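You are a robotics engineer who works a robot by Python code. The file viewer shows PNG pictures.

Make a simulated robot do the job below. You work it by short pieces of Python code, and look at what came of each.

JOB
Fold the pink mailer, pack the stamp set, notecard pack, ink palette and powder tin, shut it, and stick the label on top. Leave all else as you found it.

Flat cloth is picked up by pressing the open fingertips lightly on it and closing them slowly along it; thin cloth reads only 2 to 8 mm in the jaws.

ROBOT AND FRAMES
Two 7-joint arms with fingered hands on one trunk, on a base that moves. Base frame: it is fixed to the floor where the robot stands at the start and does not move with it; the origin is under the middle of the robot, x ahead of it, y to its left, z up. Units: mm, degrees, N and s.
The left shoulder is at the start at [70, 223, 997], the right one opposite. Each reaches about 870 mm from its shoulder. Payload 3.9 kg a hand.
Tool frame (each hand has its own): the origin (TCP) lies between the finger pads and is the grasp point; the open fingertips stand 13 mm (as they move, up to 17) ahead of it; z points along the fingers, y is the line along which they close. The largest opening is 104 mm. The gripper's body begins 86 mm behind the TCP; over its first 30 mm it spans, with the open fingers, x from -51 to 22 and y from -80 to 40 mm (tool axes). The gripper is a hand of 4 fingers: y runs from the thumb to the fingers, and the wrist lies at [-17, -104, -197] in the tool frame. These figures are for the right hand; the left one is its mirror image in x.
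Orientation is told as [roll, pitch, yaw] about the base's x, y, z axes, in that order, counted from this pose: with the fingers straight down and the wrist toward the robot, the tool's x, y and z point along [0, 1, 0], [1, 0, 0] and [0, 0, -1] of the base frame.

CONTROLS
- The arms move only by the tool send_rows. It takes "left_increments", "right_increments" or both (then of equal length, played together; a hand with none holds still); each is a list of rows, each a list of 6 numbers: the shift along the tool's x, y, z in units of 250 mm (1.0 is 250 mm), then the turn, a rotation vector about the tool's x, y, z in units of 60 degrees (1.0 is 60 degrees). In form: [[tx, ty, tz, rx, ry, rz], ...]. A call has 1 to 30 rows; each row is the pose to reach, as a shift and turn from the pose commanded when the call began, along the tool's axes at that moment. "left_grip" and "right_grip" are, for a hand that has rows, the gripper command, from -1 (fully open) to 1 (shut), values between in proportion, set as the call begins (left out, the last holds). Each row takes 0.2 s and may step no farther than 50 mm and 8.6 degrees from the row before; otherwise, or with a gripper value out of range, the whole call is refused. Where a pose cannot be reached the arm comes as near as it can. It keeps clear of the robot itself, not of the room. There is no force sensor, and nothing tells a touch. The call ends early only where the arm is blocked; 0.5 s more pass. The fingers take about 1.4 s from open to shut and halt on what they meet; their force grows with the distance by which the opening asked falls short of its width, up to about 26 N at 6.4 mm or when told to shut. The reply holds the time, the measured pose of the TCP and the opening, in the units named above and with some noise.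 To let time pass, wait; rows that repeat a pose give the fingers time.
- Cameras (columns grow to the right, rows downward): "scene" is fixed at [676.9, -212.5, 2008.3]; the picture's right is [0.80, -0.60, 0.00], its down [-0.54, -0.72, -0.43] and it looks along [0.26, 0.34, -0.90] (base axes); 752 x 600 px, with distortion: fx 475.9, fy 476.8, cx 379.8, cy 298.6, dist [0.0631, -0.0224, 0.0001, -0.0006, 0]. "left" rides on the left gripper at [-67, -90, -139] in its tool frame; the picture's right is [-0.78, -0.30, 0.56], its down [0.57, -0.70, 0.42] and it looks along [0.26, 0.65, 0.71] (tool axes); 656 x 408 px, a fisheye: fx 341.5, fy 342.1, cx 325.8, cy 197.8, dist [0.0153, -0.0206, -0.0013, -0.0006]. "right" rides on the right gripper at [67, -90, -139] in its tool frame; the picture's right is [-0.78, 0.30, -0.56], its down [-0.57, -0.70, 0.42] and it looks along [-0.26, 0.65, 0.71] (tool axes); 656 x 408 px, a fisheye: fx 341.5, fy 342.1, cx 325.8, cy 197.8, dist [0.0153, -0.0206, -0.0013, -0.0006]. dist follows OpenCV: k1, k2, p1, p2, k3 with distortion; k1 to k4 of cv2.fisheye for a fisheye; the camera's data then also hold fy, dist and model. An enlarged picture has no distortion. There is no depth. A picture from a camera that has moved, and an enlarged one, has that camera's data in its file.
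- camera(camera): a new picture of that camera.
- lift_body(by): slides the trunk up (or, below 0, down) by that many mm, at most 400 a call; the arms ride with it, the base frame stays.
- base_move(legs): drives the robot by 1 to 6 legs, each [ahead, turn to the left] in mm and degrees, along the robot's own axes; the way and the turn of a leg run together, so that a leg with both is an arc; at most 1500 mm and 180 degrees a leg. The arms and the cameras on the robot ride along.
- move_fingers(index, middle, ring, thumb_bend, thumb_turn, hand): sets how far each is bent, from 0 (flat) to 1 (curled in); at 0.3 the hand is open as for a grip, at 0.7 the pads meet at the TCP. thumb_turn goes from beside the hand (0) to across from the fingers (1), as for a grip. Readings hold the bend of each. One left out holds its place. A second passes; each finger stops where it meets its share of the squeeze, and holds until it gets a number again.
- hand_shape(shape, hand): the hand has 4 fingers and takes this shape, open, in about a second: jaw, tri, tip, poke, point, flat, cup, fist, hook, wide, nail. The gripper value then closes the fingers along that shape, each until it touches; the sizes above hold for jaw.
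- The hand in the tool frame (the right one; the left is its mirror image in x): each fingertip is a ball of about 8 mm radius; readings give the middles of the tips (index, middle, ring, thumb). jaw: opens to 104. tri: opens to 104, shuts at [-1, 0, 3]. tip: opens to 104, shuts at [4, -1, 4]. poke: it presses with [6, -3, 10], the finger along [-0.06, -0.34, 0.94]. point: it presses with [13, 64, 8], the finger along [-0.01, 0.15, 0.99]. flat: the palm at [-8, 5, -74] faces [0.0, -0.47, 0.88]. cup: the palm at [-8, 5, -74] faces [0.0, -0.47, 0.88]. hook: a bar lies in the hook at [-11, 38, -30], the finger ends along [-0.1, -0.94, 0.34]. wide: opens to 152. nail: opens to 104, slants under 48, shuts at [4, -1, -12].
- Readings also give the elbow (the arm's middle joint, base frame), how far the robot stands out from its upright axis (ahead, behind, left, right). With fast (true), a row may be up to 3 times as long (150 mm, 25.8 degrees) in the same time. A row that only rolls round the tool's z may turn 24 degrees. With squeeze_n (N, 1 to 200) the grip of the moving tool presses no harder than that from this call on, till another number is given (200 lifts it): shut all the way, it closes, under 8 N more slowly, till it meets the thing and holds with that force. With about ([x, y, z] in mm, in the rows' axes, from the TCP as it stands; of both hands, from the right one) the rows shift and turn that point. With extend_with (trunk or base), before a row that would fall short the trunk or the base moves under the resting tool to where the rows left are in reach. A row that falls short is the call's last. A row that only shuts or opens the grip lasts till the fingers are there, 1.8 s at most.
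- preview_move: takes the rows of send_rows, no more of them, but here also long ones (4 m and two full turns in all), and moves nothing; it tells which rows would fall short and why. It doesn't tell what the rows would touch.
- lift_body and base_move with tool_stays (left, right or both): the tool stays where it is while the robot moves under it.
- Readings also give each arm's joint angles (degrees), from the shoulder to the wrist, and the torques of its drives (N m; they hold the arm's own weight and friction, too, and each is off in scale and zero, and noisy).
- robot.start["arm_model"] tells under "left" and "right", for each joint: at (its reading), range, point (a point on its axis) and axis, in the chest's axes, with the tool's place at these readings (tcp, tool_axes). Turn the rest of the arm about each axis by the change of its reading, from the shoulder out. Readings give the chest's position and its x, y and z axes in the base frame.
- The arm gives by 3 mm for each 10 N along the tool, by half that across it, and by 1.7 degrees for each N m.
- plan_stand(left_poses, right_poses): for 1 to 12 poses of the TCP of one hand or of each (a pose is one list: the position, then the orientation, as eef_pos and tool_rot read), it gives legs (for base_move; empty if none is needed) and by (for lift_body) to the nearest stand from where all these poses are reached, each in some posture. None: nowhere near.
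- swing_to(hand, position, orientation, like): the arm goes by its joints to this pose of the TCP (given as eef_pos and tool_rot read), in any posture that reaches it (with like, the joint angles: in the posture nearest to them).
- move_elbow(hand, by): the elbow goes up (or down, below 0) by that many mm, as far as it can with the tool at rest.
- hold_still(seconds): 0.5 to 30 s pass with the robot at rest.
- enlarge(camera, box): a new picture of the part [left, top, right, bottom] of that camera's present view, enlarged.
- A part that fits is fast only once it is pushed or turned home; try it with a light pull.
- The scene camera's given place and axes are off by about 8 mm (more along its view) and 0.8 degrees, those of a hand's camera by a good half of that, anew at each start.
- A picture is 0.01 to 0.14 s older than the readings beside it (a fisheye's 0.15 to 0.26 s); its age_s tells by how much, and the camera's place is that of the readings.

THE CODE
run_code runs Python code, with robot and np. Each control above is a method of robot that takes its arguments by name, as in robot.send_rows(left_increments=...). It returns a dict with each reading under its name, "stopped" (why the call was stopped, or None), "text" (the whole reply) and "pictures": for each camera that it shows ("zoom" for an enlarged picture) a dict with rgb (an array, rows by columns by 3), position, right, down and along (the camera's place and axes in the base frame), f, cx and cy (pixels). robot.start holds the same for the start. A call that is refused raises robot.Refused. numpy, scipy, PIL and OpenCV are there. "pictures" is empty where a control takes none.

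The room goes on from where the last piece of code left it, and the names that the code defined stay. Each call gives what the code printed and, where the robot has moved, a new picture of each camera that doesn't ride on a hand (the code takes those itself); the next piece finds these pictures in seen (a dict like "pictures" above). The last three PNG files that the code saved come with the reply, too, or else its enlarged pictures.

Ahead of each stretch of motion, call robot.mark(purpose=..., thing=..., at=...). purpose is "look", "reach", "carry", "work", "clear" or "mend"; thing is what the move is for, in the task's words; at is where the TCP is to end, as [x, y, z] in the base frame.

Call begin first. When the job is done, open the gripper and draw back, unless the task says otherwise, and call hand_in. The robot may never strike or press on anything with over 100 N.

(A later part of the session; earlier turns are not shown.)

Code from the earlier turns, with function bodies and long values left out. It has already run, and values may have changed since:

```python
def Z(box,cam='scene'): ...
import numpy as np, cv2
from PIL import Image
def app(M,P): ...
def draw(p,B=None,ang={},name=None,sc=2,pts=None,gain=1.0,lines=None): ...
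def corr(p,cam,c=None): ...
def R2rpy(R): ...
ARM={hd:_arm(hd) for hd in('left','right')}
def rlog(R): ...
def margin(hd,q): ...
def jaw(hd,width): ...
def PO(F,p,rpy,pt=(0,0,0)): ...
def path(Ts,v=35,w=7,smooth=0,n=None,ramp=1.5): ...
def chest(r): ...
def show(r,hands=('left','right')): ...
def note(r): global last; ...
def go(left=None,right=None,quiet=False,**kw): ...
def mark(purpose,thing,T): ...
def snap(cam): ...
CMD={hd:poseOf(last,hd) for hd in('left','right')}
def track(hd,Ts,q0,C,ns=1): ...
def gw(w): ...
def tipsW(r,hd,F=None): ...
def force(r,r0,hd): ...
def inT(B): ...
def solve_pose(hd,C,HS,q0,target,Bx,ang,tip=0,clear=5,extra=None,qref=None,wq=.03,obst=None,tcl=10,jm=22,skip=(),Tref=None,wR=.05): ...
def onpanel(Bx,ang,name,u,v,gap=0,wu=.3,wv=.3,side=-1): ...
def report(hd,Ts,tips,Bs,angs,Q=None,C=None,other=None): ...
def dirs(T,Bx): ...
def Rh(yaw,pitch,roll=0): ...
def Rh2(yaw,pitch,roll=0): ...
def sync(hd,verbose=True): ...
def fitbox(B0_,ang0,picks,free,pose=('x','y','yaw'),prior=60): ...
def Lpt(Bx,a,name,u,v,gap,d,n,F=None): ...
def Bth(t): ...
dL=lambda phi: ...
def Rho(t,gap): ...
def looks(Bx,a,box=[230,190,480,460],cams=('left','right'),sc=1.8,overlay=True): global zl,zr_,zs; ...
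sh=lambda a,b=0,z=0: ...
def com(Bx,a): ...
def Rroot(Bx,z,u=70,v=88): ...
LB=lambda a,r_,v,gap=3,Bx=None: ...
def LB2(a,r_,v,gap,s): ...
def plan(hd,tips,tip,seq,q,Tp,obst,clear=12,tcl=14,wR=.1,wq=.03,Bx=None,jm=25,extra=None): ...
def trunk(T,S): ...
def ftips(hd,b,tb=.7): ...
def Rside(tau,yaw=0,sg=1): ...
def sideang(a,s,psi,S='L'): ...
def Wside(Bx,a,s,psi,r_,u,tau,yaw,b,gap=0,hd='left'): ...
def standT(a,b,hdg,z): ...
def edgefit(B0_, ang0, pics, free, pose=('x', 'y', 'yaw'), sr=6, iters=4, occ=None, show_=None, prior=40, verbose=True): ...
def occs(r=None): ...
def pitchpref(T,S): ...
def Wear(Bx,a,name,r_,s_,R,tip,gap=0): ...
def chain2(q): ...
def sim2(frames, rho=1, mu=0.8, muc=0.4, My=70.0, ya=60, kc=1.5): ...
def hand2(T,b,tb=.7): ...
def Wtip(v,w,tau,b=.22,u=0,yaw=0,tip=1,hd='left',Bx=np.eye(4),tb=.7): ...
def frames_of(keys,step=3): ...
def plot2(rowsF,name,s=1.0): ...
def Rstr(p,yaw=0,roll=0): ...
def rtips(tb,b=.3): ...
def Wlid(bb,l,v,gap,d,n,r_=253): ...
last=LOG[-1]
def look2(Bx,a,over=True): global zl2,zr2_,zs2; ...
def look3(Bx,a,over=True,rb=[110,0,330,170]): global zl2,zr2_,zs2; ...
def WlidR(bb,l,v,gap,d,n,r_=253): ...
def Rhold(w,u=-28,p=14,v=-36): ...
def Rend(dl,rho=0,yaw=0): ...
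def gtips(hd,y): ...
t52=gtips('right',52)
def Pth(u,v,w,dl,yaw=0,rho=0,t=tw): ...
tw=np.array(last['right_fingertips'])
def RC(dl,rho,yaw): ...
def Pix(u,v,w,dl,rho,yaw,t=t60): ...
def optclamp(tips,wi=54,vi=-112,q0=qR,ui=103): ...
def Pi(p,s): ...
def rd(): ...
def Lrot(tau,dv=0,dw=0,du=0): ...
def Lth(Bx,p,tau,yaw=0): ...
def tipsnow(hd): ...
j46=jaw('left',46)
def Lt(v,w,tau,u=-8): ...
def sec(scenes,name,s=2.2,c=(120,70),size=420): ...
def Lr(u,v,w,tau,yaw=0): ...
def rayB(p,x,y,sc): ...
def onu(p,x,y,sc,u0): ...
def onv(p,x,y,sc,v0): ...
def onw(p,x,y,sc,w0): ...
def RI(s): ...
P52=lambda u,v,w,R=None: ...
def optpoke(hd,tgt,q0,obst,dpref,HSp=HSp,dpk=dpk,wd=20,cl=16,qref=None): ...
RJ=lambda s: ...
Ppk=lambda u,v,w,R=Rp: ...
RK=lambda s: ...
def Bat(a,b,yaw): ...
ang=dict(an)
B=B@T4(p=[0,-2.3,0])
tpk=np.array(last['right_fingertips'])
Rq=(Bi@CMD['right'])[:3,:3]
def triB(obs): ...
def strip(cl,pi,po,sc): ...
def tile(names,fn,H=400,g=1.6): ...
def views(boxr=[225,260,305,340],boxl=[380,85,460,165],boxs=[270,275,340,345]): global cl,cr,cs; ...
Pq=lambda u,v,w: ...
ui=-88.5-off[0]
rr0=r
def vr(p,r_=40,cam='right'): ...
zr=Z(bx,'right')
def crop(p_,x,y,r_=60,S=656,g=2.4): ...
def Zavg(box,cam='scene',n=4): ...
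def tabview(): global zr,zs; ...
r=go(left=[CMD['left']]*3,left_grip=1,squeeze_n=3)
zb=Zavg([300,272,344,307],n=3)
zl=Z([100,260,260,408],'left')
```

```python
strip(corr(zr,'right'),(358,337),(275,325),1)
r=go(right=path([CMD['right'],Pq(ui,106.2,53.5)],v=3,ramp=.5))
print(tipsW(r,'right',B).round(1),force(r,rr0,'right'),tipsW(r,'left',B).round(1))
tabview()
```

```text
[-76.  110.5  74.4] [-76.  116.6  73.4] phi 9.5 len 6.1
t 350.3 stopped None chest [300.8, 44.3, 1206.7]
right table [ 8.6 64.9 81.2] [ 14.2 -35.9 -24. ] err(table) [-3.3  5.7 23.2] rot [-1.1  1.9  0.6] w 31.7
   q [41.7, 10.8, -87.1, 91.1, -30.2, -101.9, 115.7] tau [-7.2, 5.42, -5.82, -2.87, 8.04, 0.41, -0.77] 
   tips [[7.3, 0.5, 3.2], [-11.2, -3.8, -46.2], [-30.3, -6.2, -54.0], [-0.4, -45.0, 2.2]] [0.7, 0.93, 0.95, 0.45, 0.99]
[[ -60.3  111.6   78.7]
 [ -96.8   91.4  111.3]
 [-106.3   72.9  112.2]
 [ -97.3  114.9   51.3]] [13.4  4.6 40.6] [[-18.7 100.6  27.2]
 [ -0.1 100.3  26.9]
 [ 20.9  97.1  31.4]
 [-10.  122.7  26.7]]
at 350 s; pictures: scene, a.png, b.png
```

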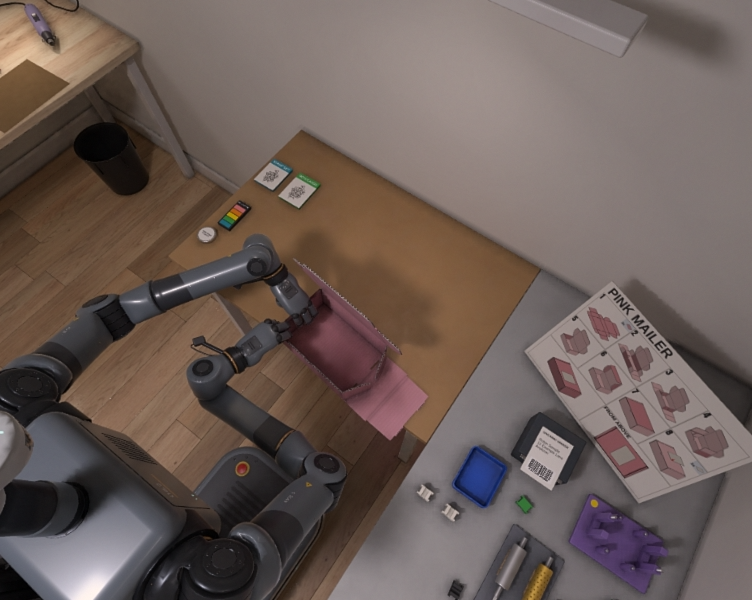

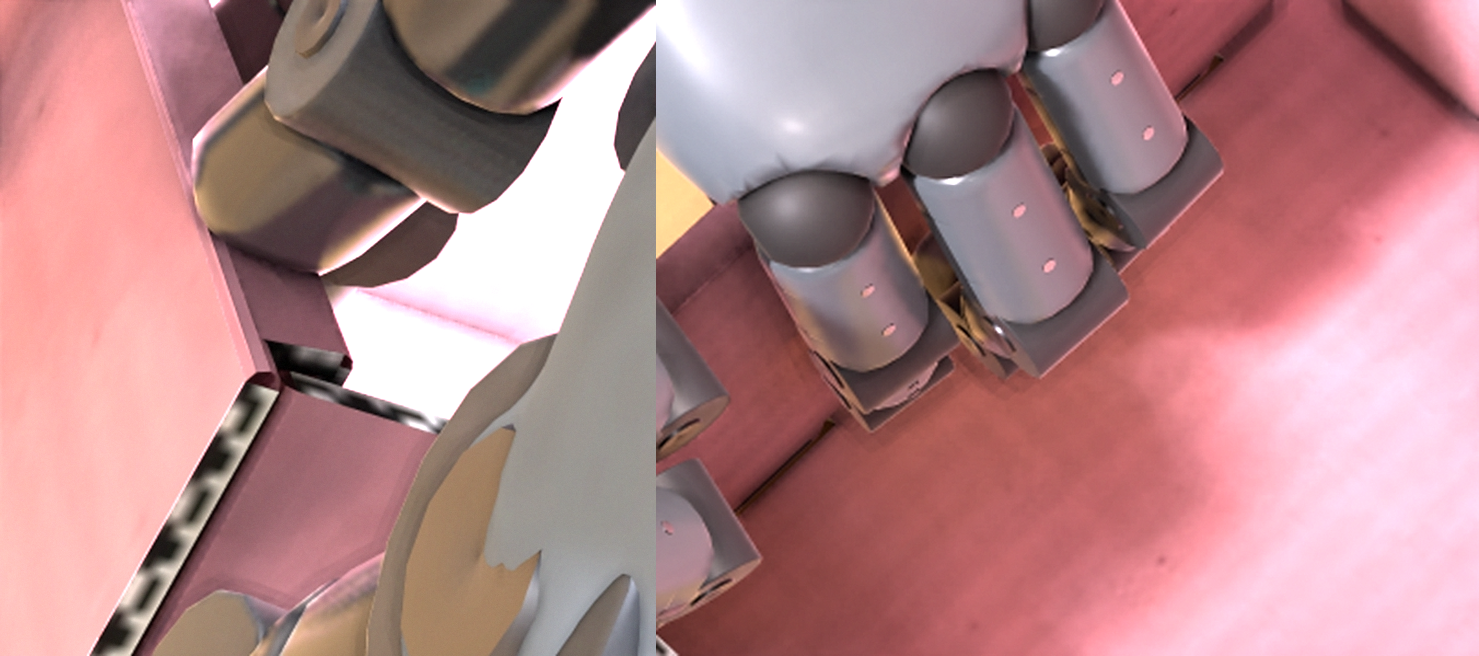

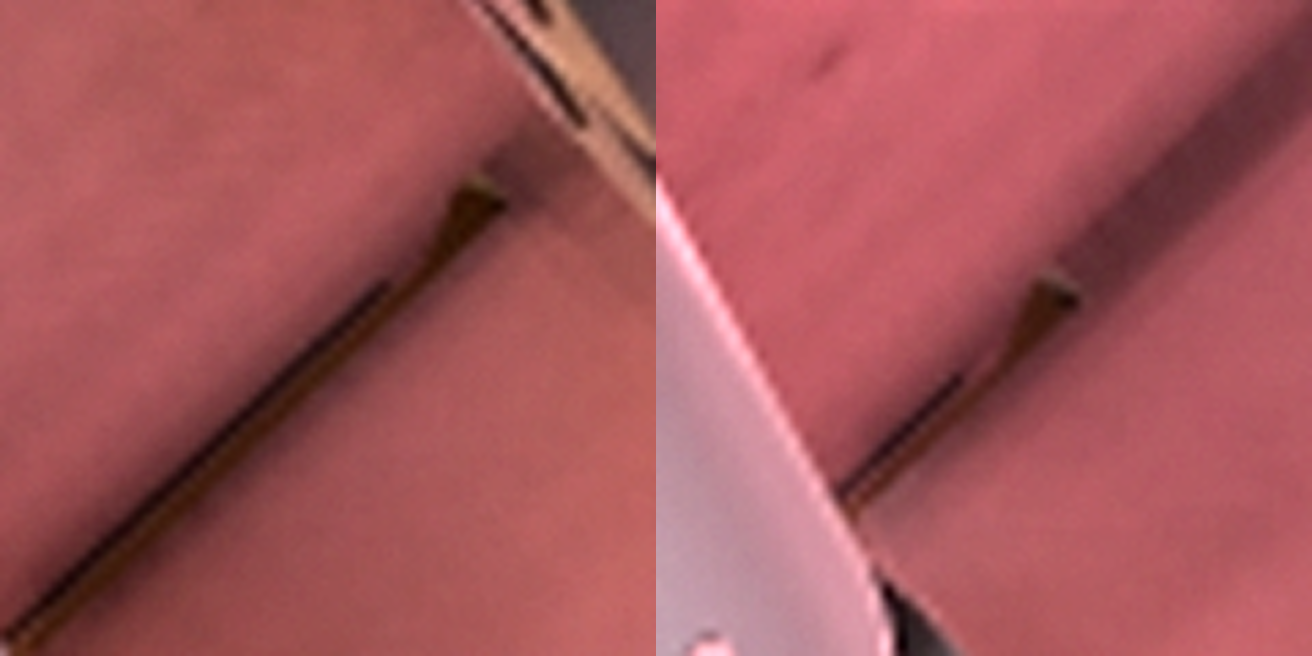

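```python
strip(corr(zr,'right'),(347,353),(267,339),1)
P=path([CMD['right'],Pq(ui,110.6,82),Pq(ui+1,107.2,86),Pq(ui+1,107.2,81)],v=8,ramp=.5)+path([Pq(ui+1,107.2,81),Pq(ui+3.5,105,65)],v=5,ramp=.5)
r=go(right=P)
print(tipsW(r,'right',B).round(1),force(r,rr0,'right'),tipsW(r,'left',B).round(1))
tabview()
```

```text
[-76.  110.5  72.8] [-76.  116.5  72. ] phi 7.5 len 6.0
t 352.8 stopped None chest [301.5, 45.1, 1207.2]
right table [11.7 59.3 84.7] [ 13.1 -35.1 -23.4] err(table) [-3.5  1.7 15.2] rot [-0.2  1.1  0.3] w 22.2
   q [42.0, 11.8, -86.5, 92.5, -29.1, -101.9, 114.5] tau [2.44, 2.49, 1.48, -0.67, 4.07, 0.55, -0.4] 
   tips [[6.1, -7.5, 0.0], [-11.2, -3.8, -46.2], [-30.3, -6.2, -54.0], [-0.4, -45.0, 2.2]] [0.73, 0.93, 0.95, 0.47, 0.99]
[[ -64.9  107.    79.8]
 [ -92.4   86.6  115.6]
 [-101.9   68.2  116.8]
 [ -94.   109.5   55.3]] [ 3.2  0.8 24.3] [[-17.7 101.9  25.7]
 [  0.9 101.6  25.4]
 [ 21.9  98.4  29.9]
 [ -7.5 125.4  24.8]]
at 353 s; pictures: scene, a.png, b.png
```

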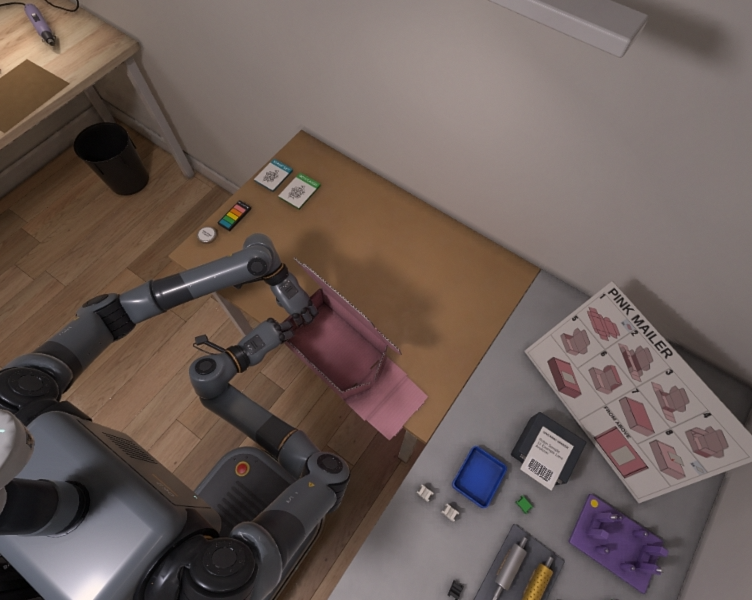

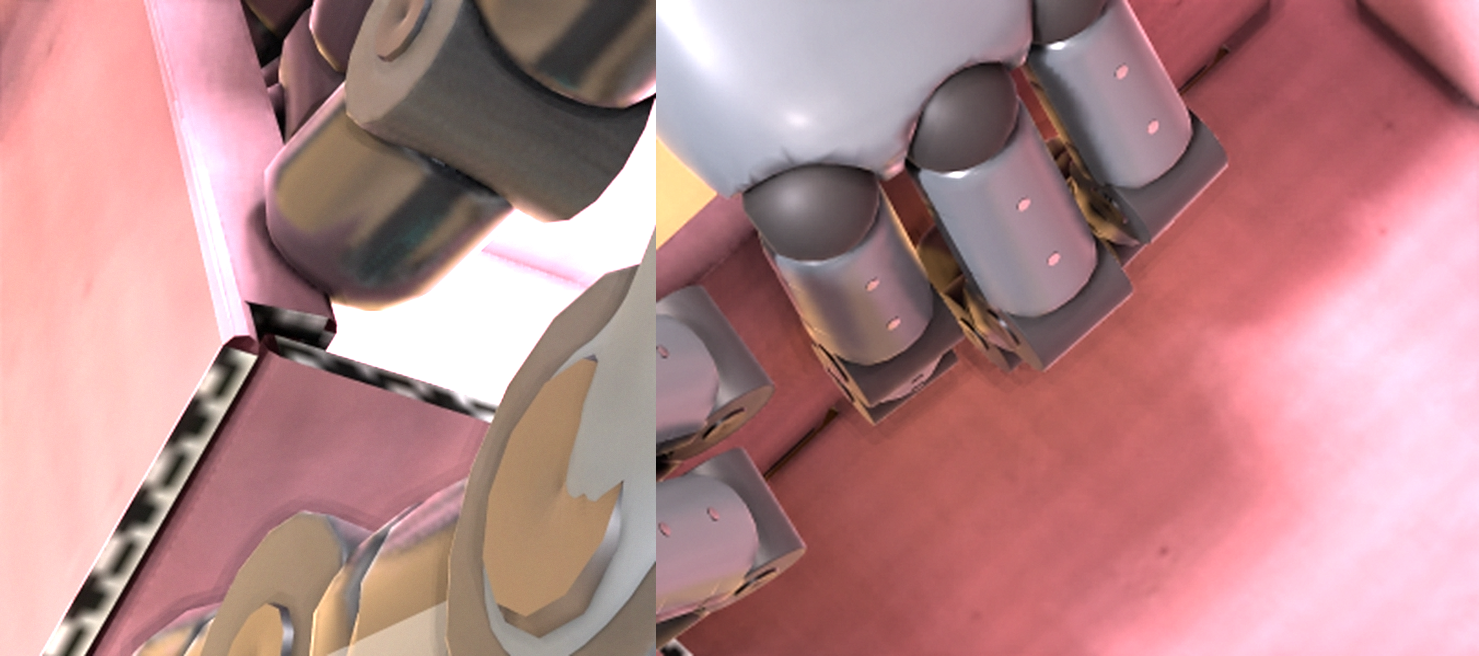

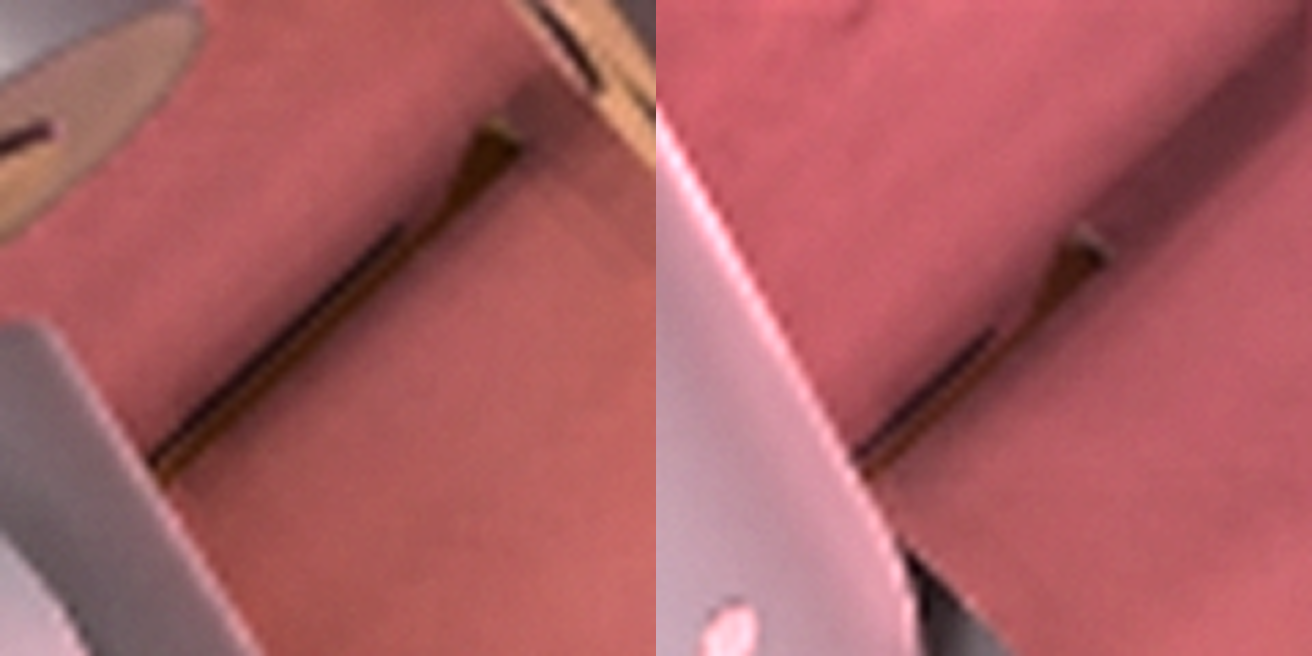

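```python
strip(corr(zr,'right'),(330,318),(246,301),1)
r=go(right=path([CMD['right'],Pq(ui+1.5,104.6,58)],v=3,ramp=.5))
print(tipsW(r,'right',B).round(1),force(r,rr0,'right'),tipsW(r,'left',B).round(1))
tabview()
```

```text
[-76.  113.2  75.2] [-76.  119.3  74.6] phi 6.2 len 6.1
t 353.6 stopped None chest [300.6, 44.1, 1206.1]
right table [ 7.  60.5 81.6] [ 14.  -35.5 -24. ] err(table) [-6.1  3.1 19.1] rot [-0.7  1.7  0.6] w 25.6
   q [41.5, 11.7, -87.0, 92.2, -30.0, -101.7, 115.4] tau [-2.4, 5.61, -1.94, -2.74, 6.39, 0.78, -0.64] 
   tips [[6.4, -5.1, 1.6], [-11.2, -3.8, -46.2], [-30.3, -6.2, -54.0], [-0.4, -45.0, 2.2]] [0.72, 0.93, 0.95, 0.46, 0.99]
[[ -66.8  107.5   76.9]
 [ -97.5   86.9  112. ]
 [-107.    68.5  113. ]
 [ -98.5  110.4   52. ]] [ 4.8  2.  34.8] [[-18.8 101.5  26.6]
 [ -0.2 101.1  26.3]
 [ 20.8  98.   30.8]
 [ -8.6 125.   25.7]]
at 354 s; pictures: scene, a.png, b.png
```

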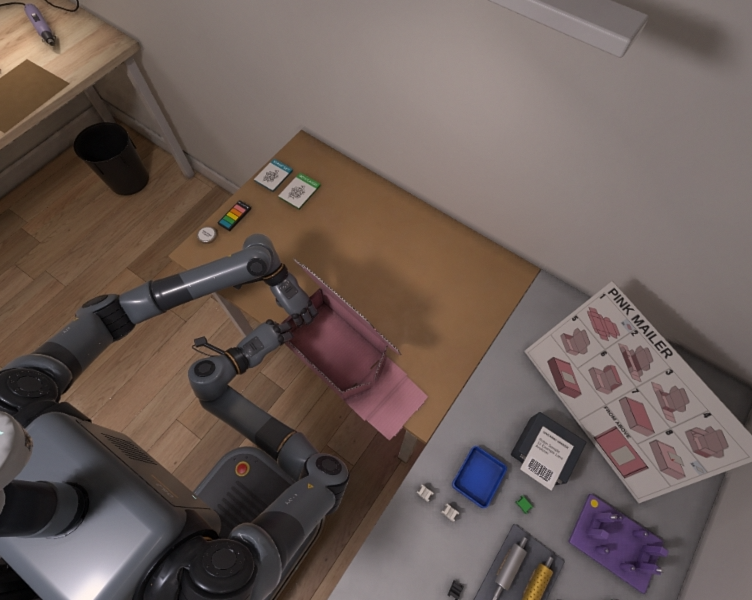

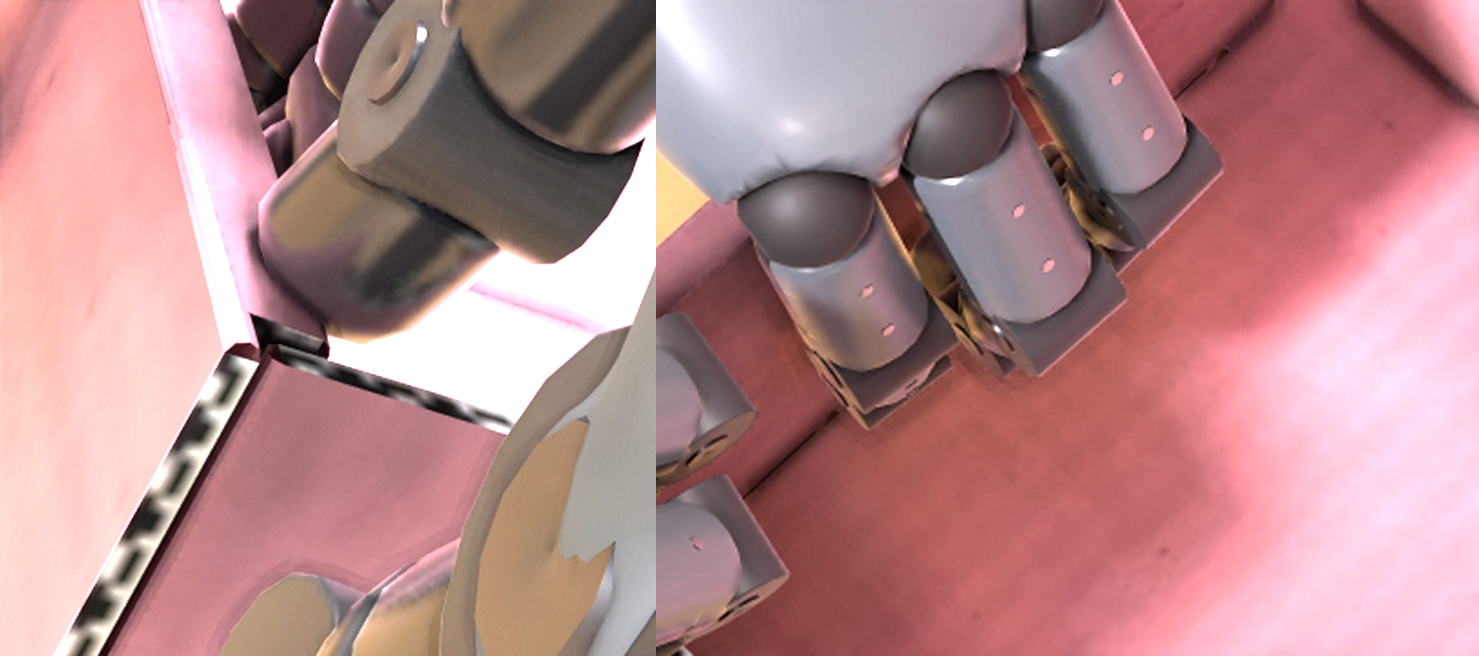

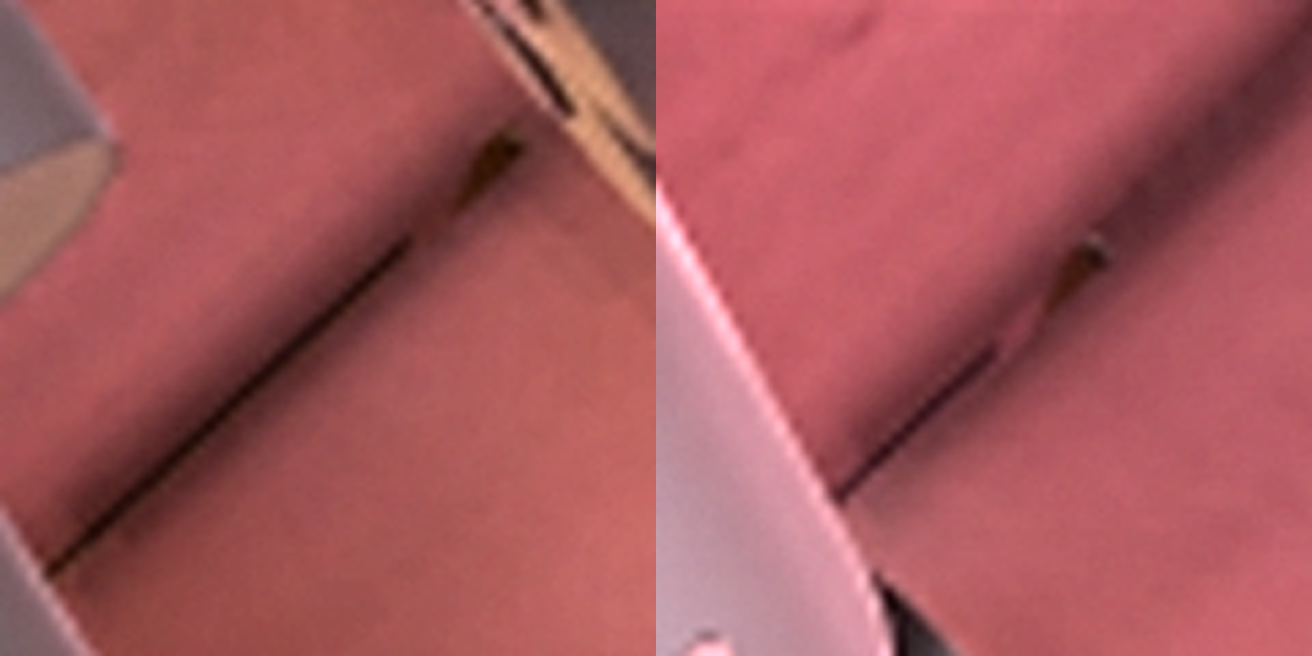

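```python
strip(corr(zr,'right'),(322,342),(251,313),1)
r=go(right=path([CMD['right'],Pq(ui+1.5,104.2,54.5)],v=3,ramp=.5),quiet=True)
print(tipsW(r,'right',B).round(1),force(r,rr0,'right'))
zr0=Z(vr([-77,113,75],18),'right')
mark('clear','pink mailer: left wall',Pq(ui-6,104,100))
r=go(left=[CMD['left']]*3,left_grip=gw(24),squeeze_n=200,quiet=True)
zr1=Z(vr([-77,113,75],18),'right')
r=go(right=path([CMD['right'],Pq(ui,107,80),Pq(ui-6,104,100)],v=12,ramp=.8))
print(tipsW(r,'left',B).round(1))
tabview();tile([zr0,zr1],'c.png',H=656,g=1.5)
```

```text
[-76.  112.7  73.1] [-76.  118.4  73.7] phi -5.1 len 5.7
[[ -65.2  106.5   77.3]
 [ -98.5   86.9  111.2]
 [-107.9   68.4  112.1]
 [ -99.   110.5   51.3]] [ 4.7  2.  40.1]
t 358.3 stopped None chest [304.6, 46.5, 1207.4]
right table [  5.2  59.  104.3] [ 11.7 -34.7 -22.9] err(table) [-0.4  1.3 -0.2] rot [ 0.3  0.  -0.1] w 22.3
   q [42.7, 12.0, -85.4, 96.6, -28.3, -105.3, 110.9] tau [14.08, -3.95, 8.65, 3.78, -1.32, -0.2, 0.08] 
   tips [[6.0, -8.2, -0.3], [-11.2, -3.8, -46.2], [-30.3, -6.2, -54.0], [-0.4, -45.0, 2.2]] [0.73, 0.93, 0.95, 0.46, 0.99]
[[-13.1  96.1  21.8]
 [  5.8  95.3  22. ]
 [ 26.2  93.7  25.9]
 [ -2.3 136.8  20.4]]
at 358 s; pictures: scene, a.png, b.png, c.png
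```

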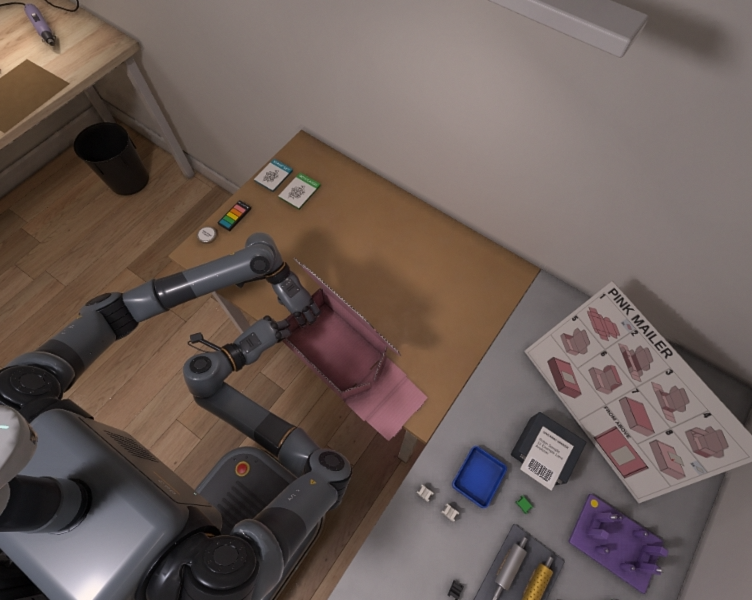

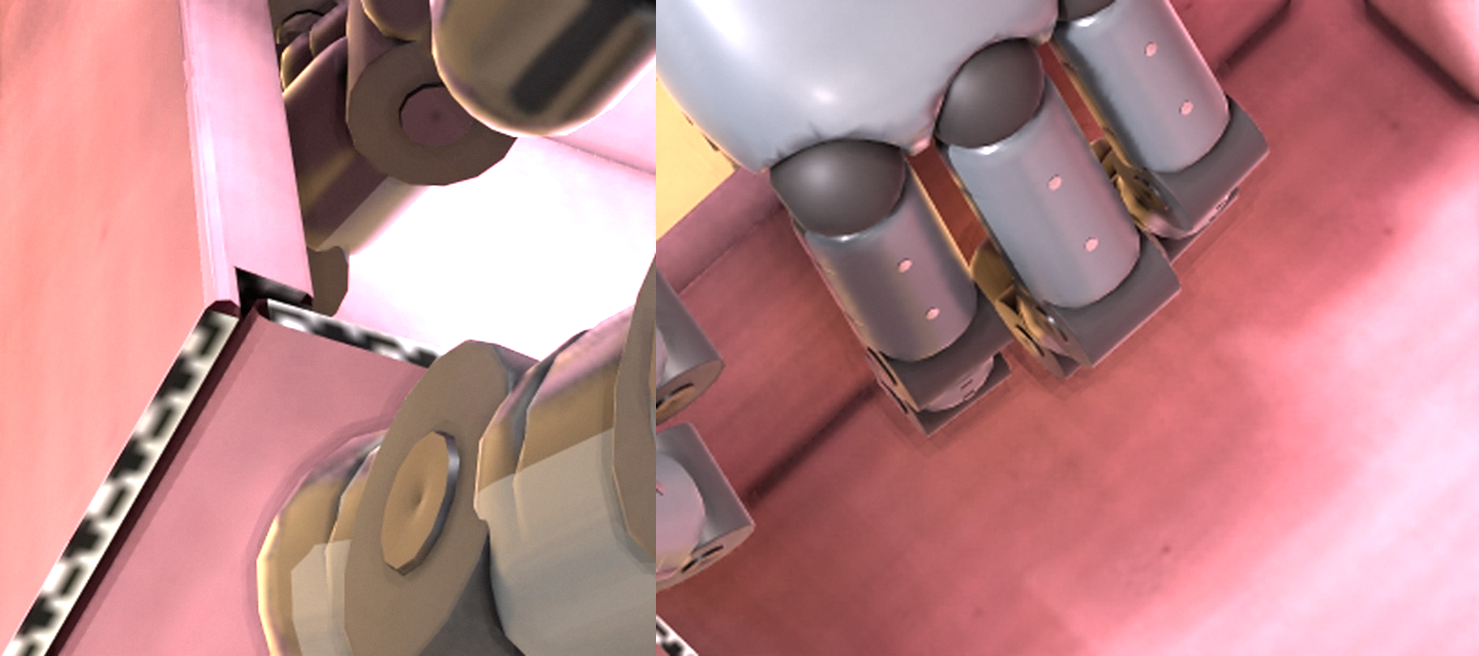

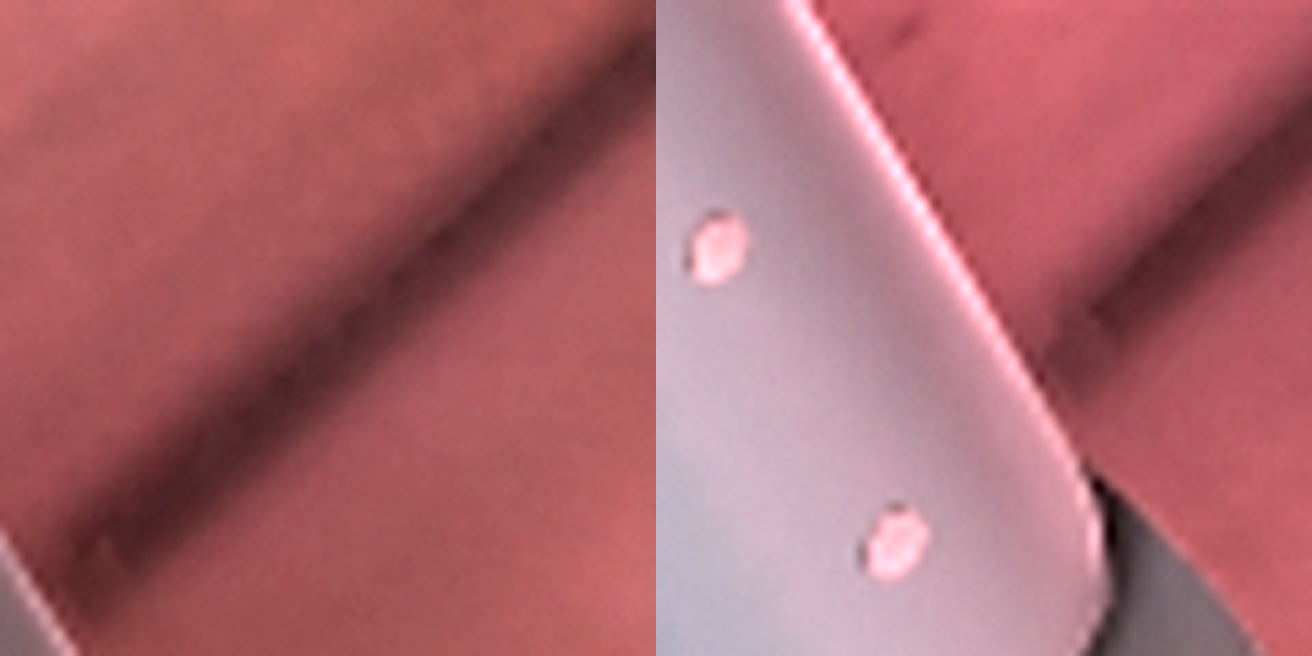

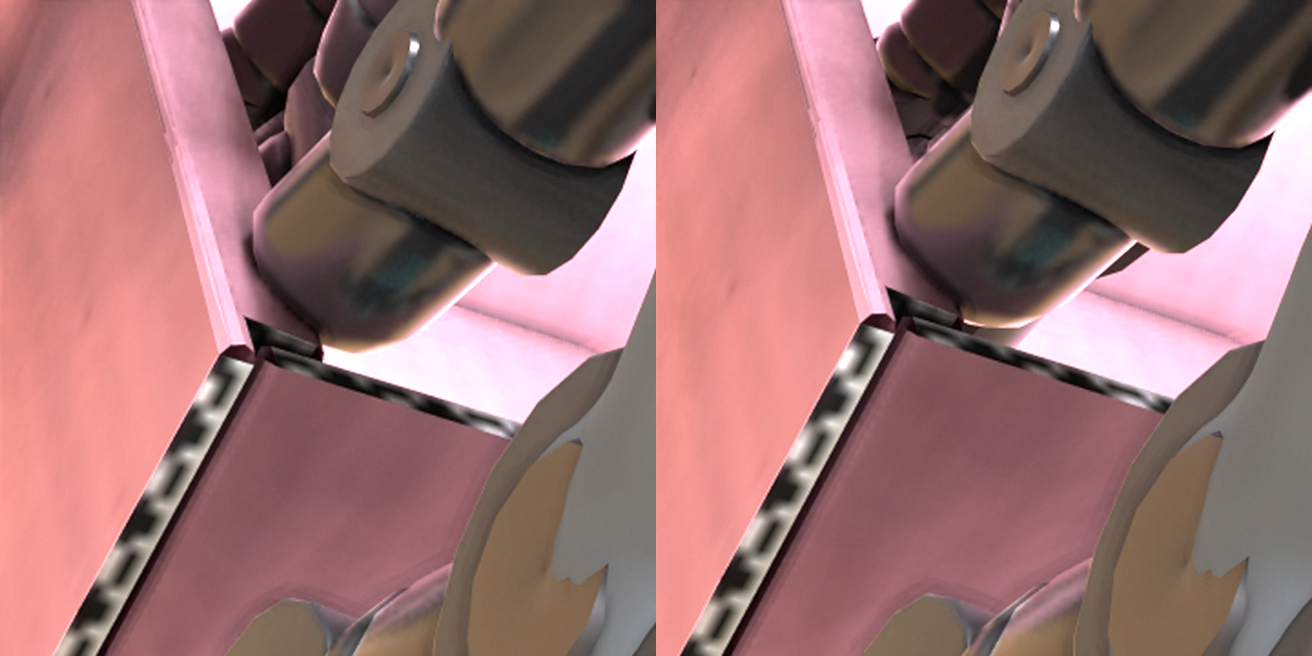

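```python
ang.update(F=90,B=86,sL=90,rL=94,iL=86)
zs=Z([260,230,460,450]);
Bn,ang2=edgefit(B,ang,[(zs,'scene')],['lid','eFR','eBR','fR','fL','T','sR'],sr=8,occ=occs())[:2]
print(inT(Bn),ang2)
draw(corr(zs,'scene'),Bn,ang2,name='a.png',sc=1.6,gain=1.3)
pl=snap('left');pr=snap('right')
draw(corr(pl,'left'),Bn,ang2,name='b.png',sc=2,gain=1.3);draw(corr(pr,'right'),Bn,ang2,name='c.png',sc=2,gain=1.3)
print(t52,tw,j46,tpk,R2rpy(Rq))
```

```text
[230] med 0.42 {'x': (2.9, 1.3), 'y': (-1.2, 1.4), 'yaw': (-0.4, 0.3), 'lid': (16.6, 0.5), 'eFR': (62.0, 40.0), 'eBR': (66.0, 40.0), 'fR': (5.2, 4.3), 'fL': (-0.3, 2.9), 'T': (2.5, 0.9), 'sR': (-11.4, 4.2)}
(array([ 61.9, -48.1,   1.7]), array([ 0. ,  0. , -7.4])) {'B': 86, 'lid': np.float64(16.62879727380003), 'eBL': 90, 'eBR': np.float64(66.0), 'F': 90, 'eFL': 90, 'eFR': np.float64(62.0), 'sL': 90, 'rL': 94, 'iL': 86, 'T': np.float64(2.5304565846890803), 'sR': np.float64(-11.411059960862023), 'fR': np.float64(5.24111063837475), 'fL': np.float64(-0.28261658548945207)}
[[ 11.3  52.    4. ]
 [-11.   52.    4. ]
 [-34.3  52.    0. ]
 [  0.  -52.    1.3]] [[ 15.4  83.6 -14. ]
 [-10.6  83.5 -13. ]
 [-37.1  83.7 -16.7]
 [ -0.2 -84.  -15. ]] [[ -9.4  30.6   3.7]
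 [ 11.   31.    4.1]
 [ 32.2  30.8   0. ]
 [ -0.  -31.5   2.1]] [[  7.6   1.1   3.9]
 [-11.2  -3.8 -46.2]
 [-30.3  -6.2 -54. ]
 [  6.2  -2.8 -39.8]] [ 11.8 -35.  -16.1]
at 358 s; pictures: a.png, b.png, c.png
```

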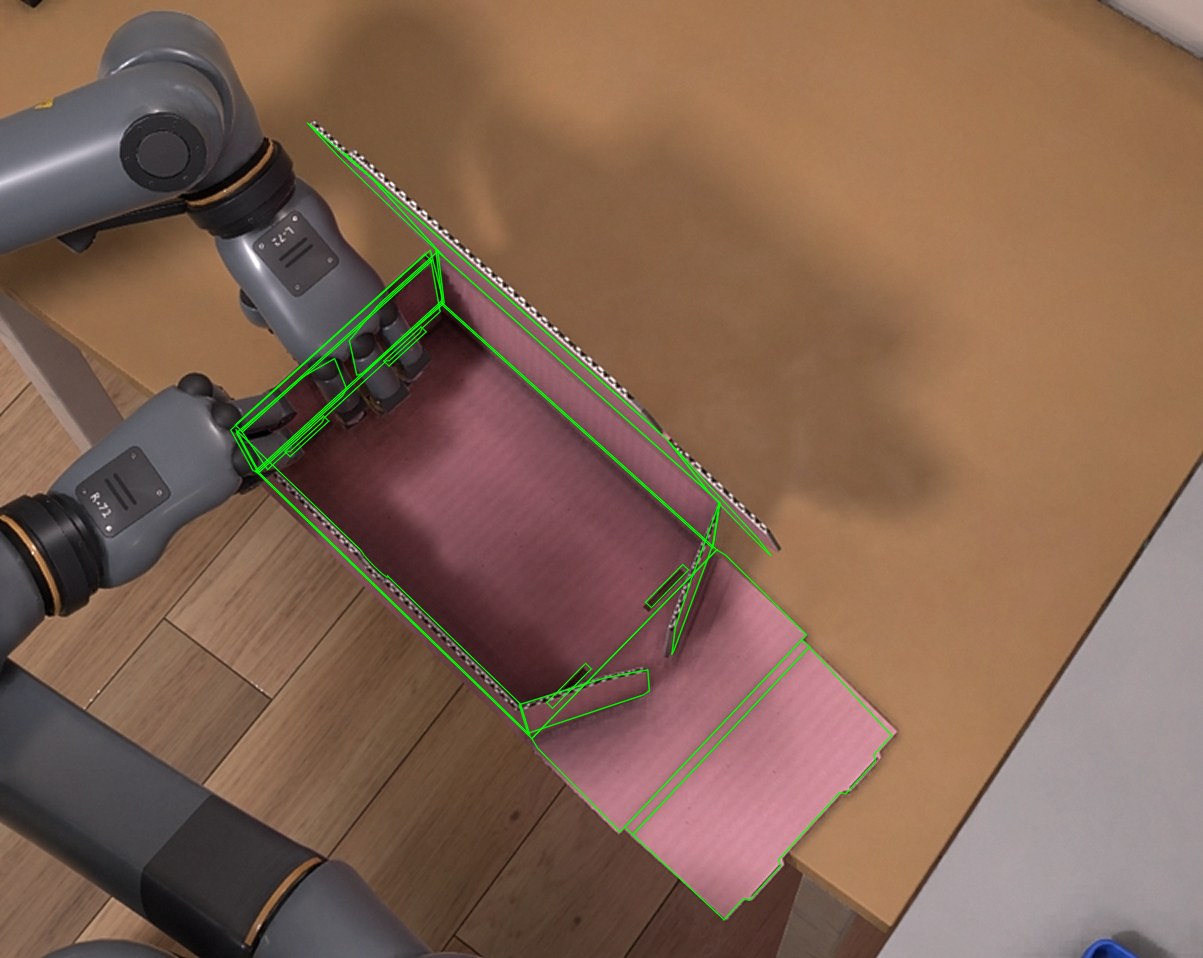

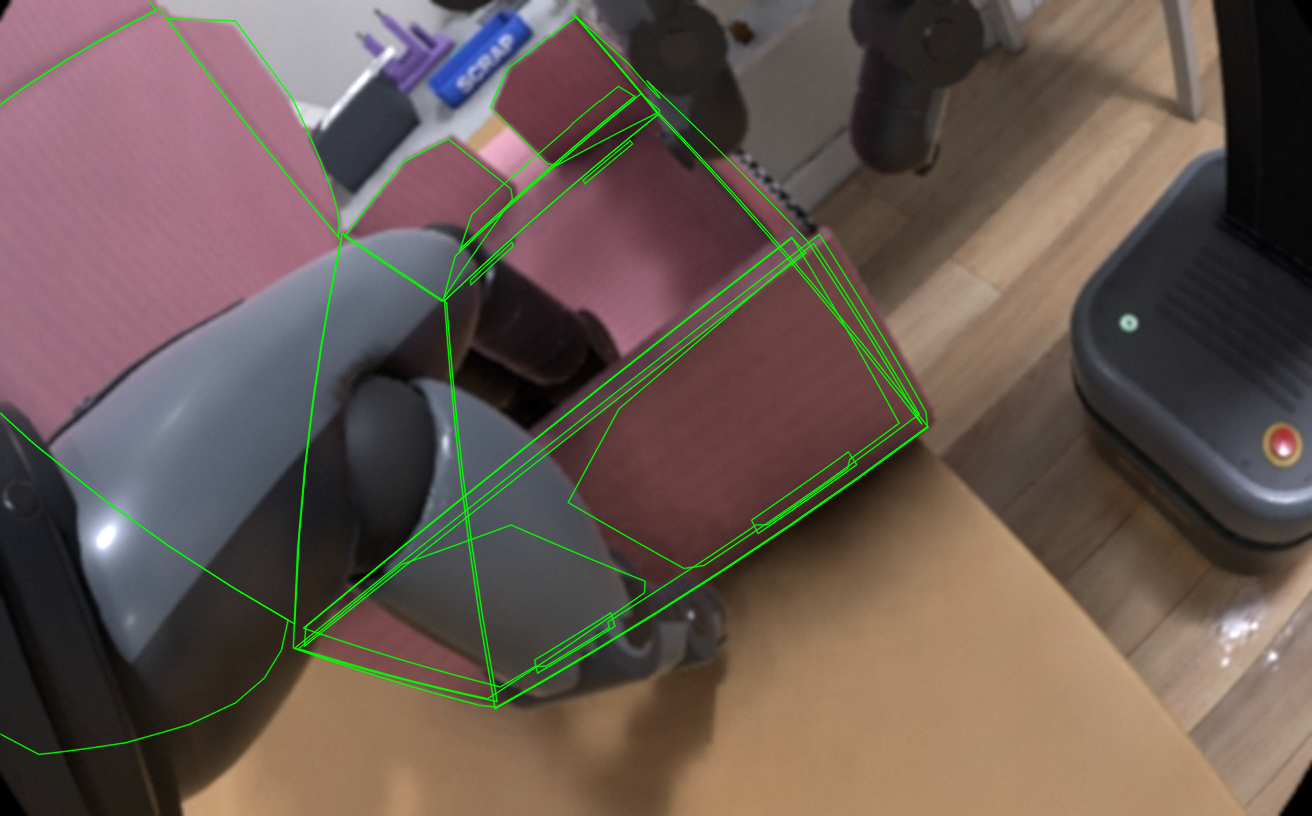

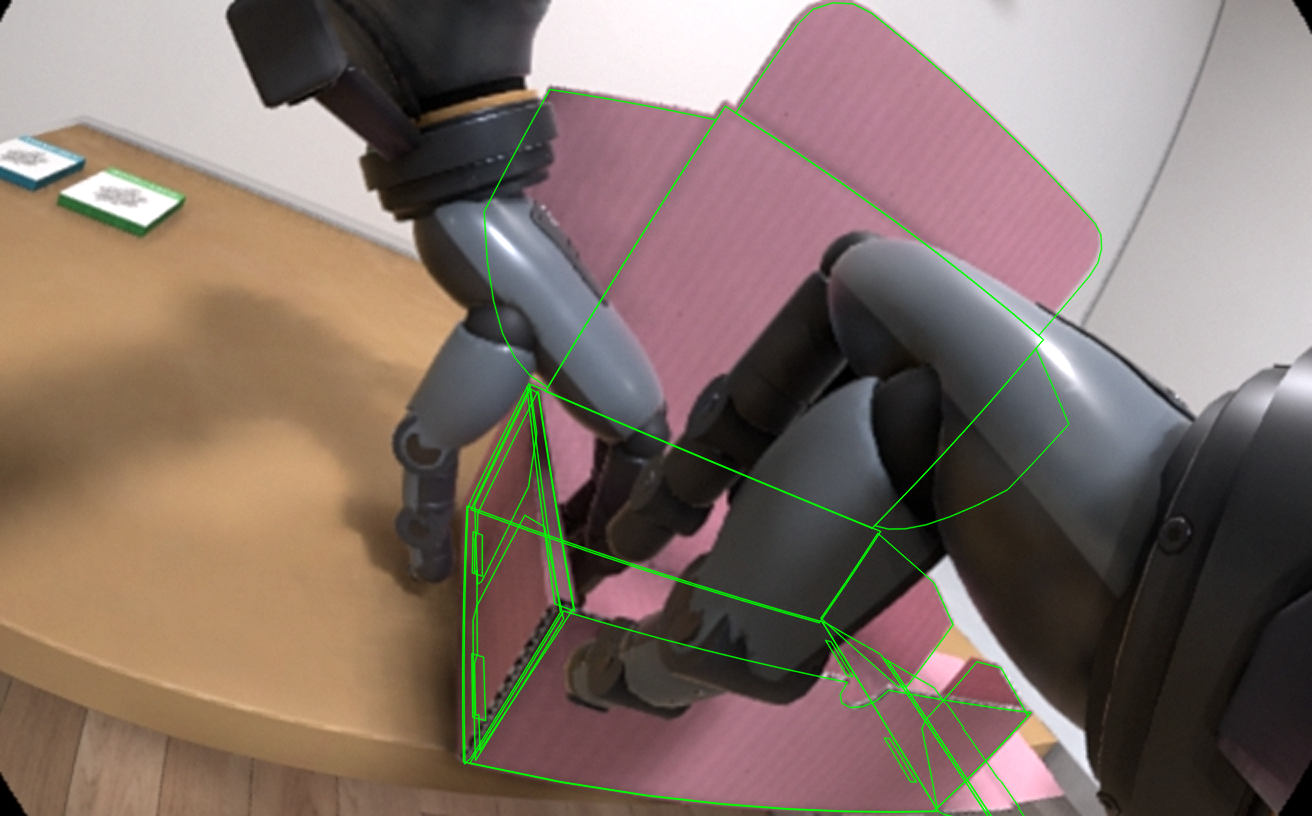

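```python
Bold=B.copy();B=Bn.copy();Bi=np.linalg.inv(B);ang.update(lid=16.6,T=2,sR=0,fR=0,fL=0,eFR=62,eBR=66)
C=chest(last);qR=np.array(last['right_joint angles']);qL=np.array(last['left_joint angles'])
tq=np.array(last['right_fingertips']);SL=occs()[0]
Pk=lambda p,rpy:PO(B,p,rpy,tq[0])
print((Bi@CMD['right'])[:3,3],R2rpy(Rend(30)))
K=[CMD['right'],Pk([-72,60,135],[15,-40,-10]),Pk([10,-35,172],[22,-50,5]),Pk([50,-55,176],[25,-52,5]),Pk([102,-62,174],[25,-52,5])]
K2=[K[-1],Pk([40,-100,160],[35,-35,5]),P52(53,-178,85,Rend(35))]
angs=[ang]*4+[dict(ang,lid=-10)]
Q,E=track('right',K+K2[1:],qR,C);print(E.round(1))
report('right',K+K2[1:],tq,B,angs+[dict(ang,lid=0)]*2,Q,C,SL)
print('ears')
Ke=[P52(53,-178,85,Rend(35)),P52(53,-150,60),P52(53,-117,56),P52(53,-75,54)]
Q2,E=track('right',Ke,Q[-1],C);print(E.round(1))
report('right',Ke,t52,B,[dict(ang,lid=0),dict(ang,lid=0),dict(ang,lid=0,eFR=100,eBR=100),dict(ang,lid=0,eFR=160,eBR=160)],Q2,C,SL)
for T in Ke: print(app(Bi@T,t52).round(0).tolist())
report('right',Ke[:1],jaw('right',104),B,dict(ang,lid=0),Q2,C,SL)
```

```text
[-69.4  97.7 102.8] [60.  0.  0.]
[0. 0. 0. 0. 0. 0. 0.]
0 F:17#3 sL:18#3 eFL:19#3 | table 74#3 jm 10 [  42.   12.  -85.   96.  -29. -105.  111.] other 34
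1 F:33#3 rL:60#3 iL:60#3 | table 105#3 jm 15 [  43.   27.  -87.  112.  -34. -100.  111.] other 52
2 T:15#14 lid:15#14 fR:28#21 | table 134#3 jm 27 [ 47.  63. -86. 117. -49. -61. 134.] other 118
3 T:-10#12 lid:-9#22 fR:-6#20 | table 138#3 jm 27 [ 48.  66. -84. 110. -56. -52. 145.] other 139
4 fR:-9#21 lid:-9#21 T:-5#14 | table 125#61 jm 21 [ 50.  63. -82. 100. -57. -46. 151.] other 155
5 fR:11#21 lid:18#14 T:35#14 | table 128#3 jm 6 [ 44.  78. -78. 111. -58. -29. 166.] other 173
6 eFR:35#0 eBR:41#0 iR:61#21 | table 62#21 jm 0 [ -2.  64. -28.  99. -56.  18. 172.] other 237
ears
[0. 0. 0. 0.]
0 eBR:37#0 fR:37#0 eFR:41#3 | table 44#2 jm 3 [ -1.  65. -30.  99. -52.  17. 169.] other 236
1 eBR:9#0 eFR:14#3 sR:15#2 | table 16#2 jm 7 [ -2.  53. -27.  94. -55.  20. 165.] other 207
2 eBR:-4#0 eFR:3#3 sR:11#2 | table 12#2 jm 6 [  2.  53. -34.  95. -54.  14. 166.] other 175
3 eBR:0#16 eFR:5#3 B:7#15 | table 10#2 jm 4 [  9.  53. -44.  95. -52.   6. 168.] other 135
[[53.0, -178.0, 85.0], [53.0, -191.0, 67.0], [53.0, -207.0, 50.0], [-51.0, -187.0, 77.0]]
[[53.0, -150.0, 60.0], [53.0, -161.0, 41.0], [53.0, -176.0, 23.0], [-51.0, -158.0, 52.0]]
[[53.0, -117.0, 56.0], [53.0, -128.0, 37.0], [53.0, -143.0, 19.0], [-51.0, -125.0, 48.0]]
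[[53.0, -75.0, 54.0], [53.0, -86.0, 35.0], [53.0, -101.0, 17.0], [-51.0, -83.0, 46.0]]
0 fR:32#0 eBR:40#0 iR:41#2 | table 43#2 jm 3 [ -1.  65. -30.  99. -52.  17. 169.] other 237
at 358 s; pictures: none, as the robot has not moved
```

```python
print(ARM['right']['rng'].tolist())
ang0=dict(ang,lid=-4,eFR=88,eBR=88)
bF=.25;tf=ftips('right',bF,.7);print(tf.round(1))
def Wr(u,v,w,tau,yaw,tip=0,t=None): return PO(B,[u,-v,w],Rside(tau,yaw,-1),(tf if t is None else t)[tip])
KL=[Wr(-110,238,-22,58,70),Wr(-56,238,-22,58,65),Wr(-52,228,26,56,60),Wr(-42,195,75,54,45),Wr(-20,150,118,52,20),Wr(4,105,122,52,0),Wr(4,79,105,49,0),Wr(4,68,82,37,0),Wr(4,62,56,27,0)]
KP=[PO(B,[-7,-116,27],Rside(4,0,-1))]
qs=np.array([17,41,-23,104,89,-66,-56.])
seq=(KL+KP)[::-1];D_=path(seq,v=30,w=6,ramp=0)
Qd,E=track('right',D_,qs,C)
for i in range(0,len(D_),3): print(i,(Bi@D_[i])[:3,3].round(0),Qd[i].round(0),E[i].round(1),round(margin('right',Qd[i])))
print('ears, other branch')
qf=Q2[0].copy();qf[4]+=180;qf[5]*=-1;qf[6]-=180
Q3,E=track('right',Ke,qf,C);print(Q3.round(0),E.round(1))
```

```text
[[-66.0, 170.0], [-23.0, 147.0], [-147.0, 147.0], [2.0, 144.0], [-164.0, 164.0], [-115.0, 115.0], [-172.0, 172.0]]
[[ 12.7  66.    0.3]
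 [-11.   69.    2.1]
 [-35.7  67.3  -2.7]
 [  0.   -9.    3. ]]
0 [  -1. -117.   27.] [ 22.  42. -27.  99.  84. -68. -55.] 0.0 45
3 [  17. -121.   28.] [ 20.  37. -17.  87. 102. -70. -73.] 0.0 45
6 [  17. -122.   52.] [ 18.  32.  -8.  78. 116. -77. -85.] 0.0 38
9 [  -2. -168.   68.] [  6.  34.  -0.  88. 122. -72. -86.] 0.0 42
12 [ -34. -204.   53.] [-13.  32.   6. 103. 120. -57. -87.] 0.0 41
15 [ -61. -232.   21.] [-26.  22.   9. 110. 120. -45. -95.] 0.0 34
18 [ -79. -260.  -45.] [ -30.    6.   14.  101.  124.  -46. -114.] 0.0 29
21 [-139. -262.  -78.] [ -37.   -4.   17.   98.  129.  -52. -127.] 0.0 19
ears, other branch
[[ 37.  87. -68. 118. 135.   4.   8.]
 [ 24.  77. -57. 113. 127.   3.  10.]
 [ 37.  75. -71. 113. 134.   9.   7.]
 [ 48.  71. -81. 112. 143.  15.   2.]] [0. 0. 0. 0.]
at 358 s; pictures: none, as the robot has not moved
```

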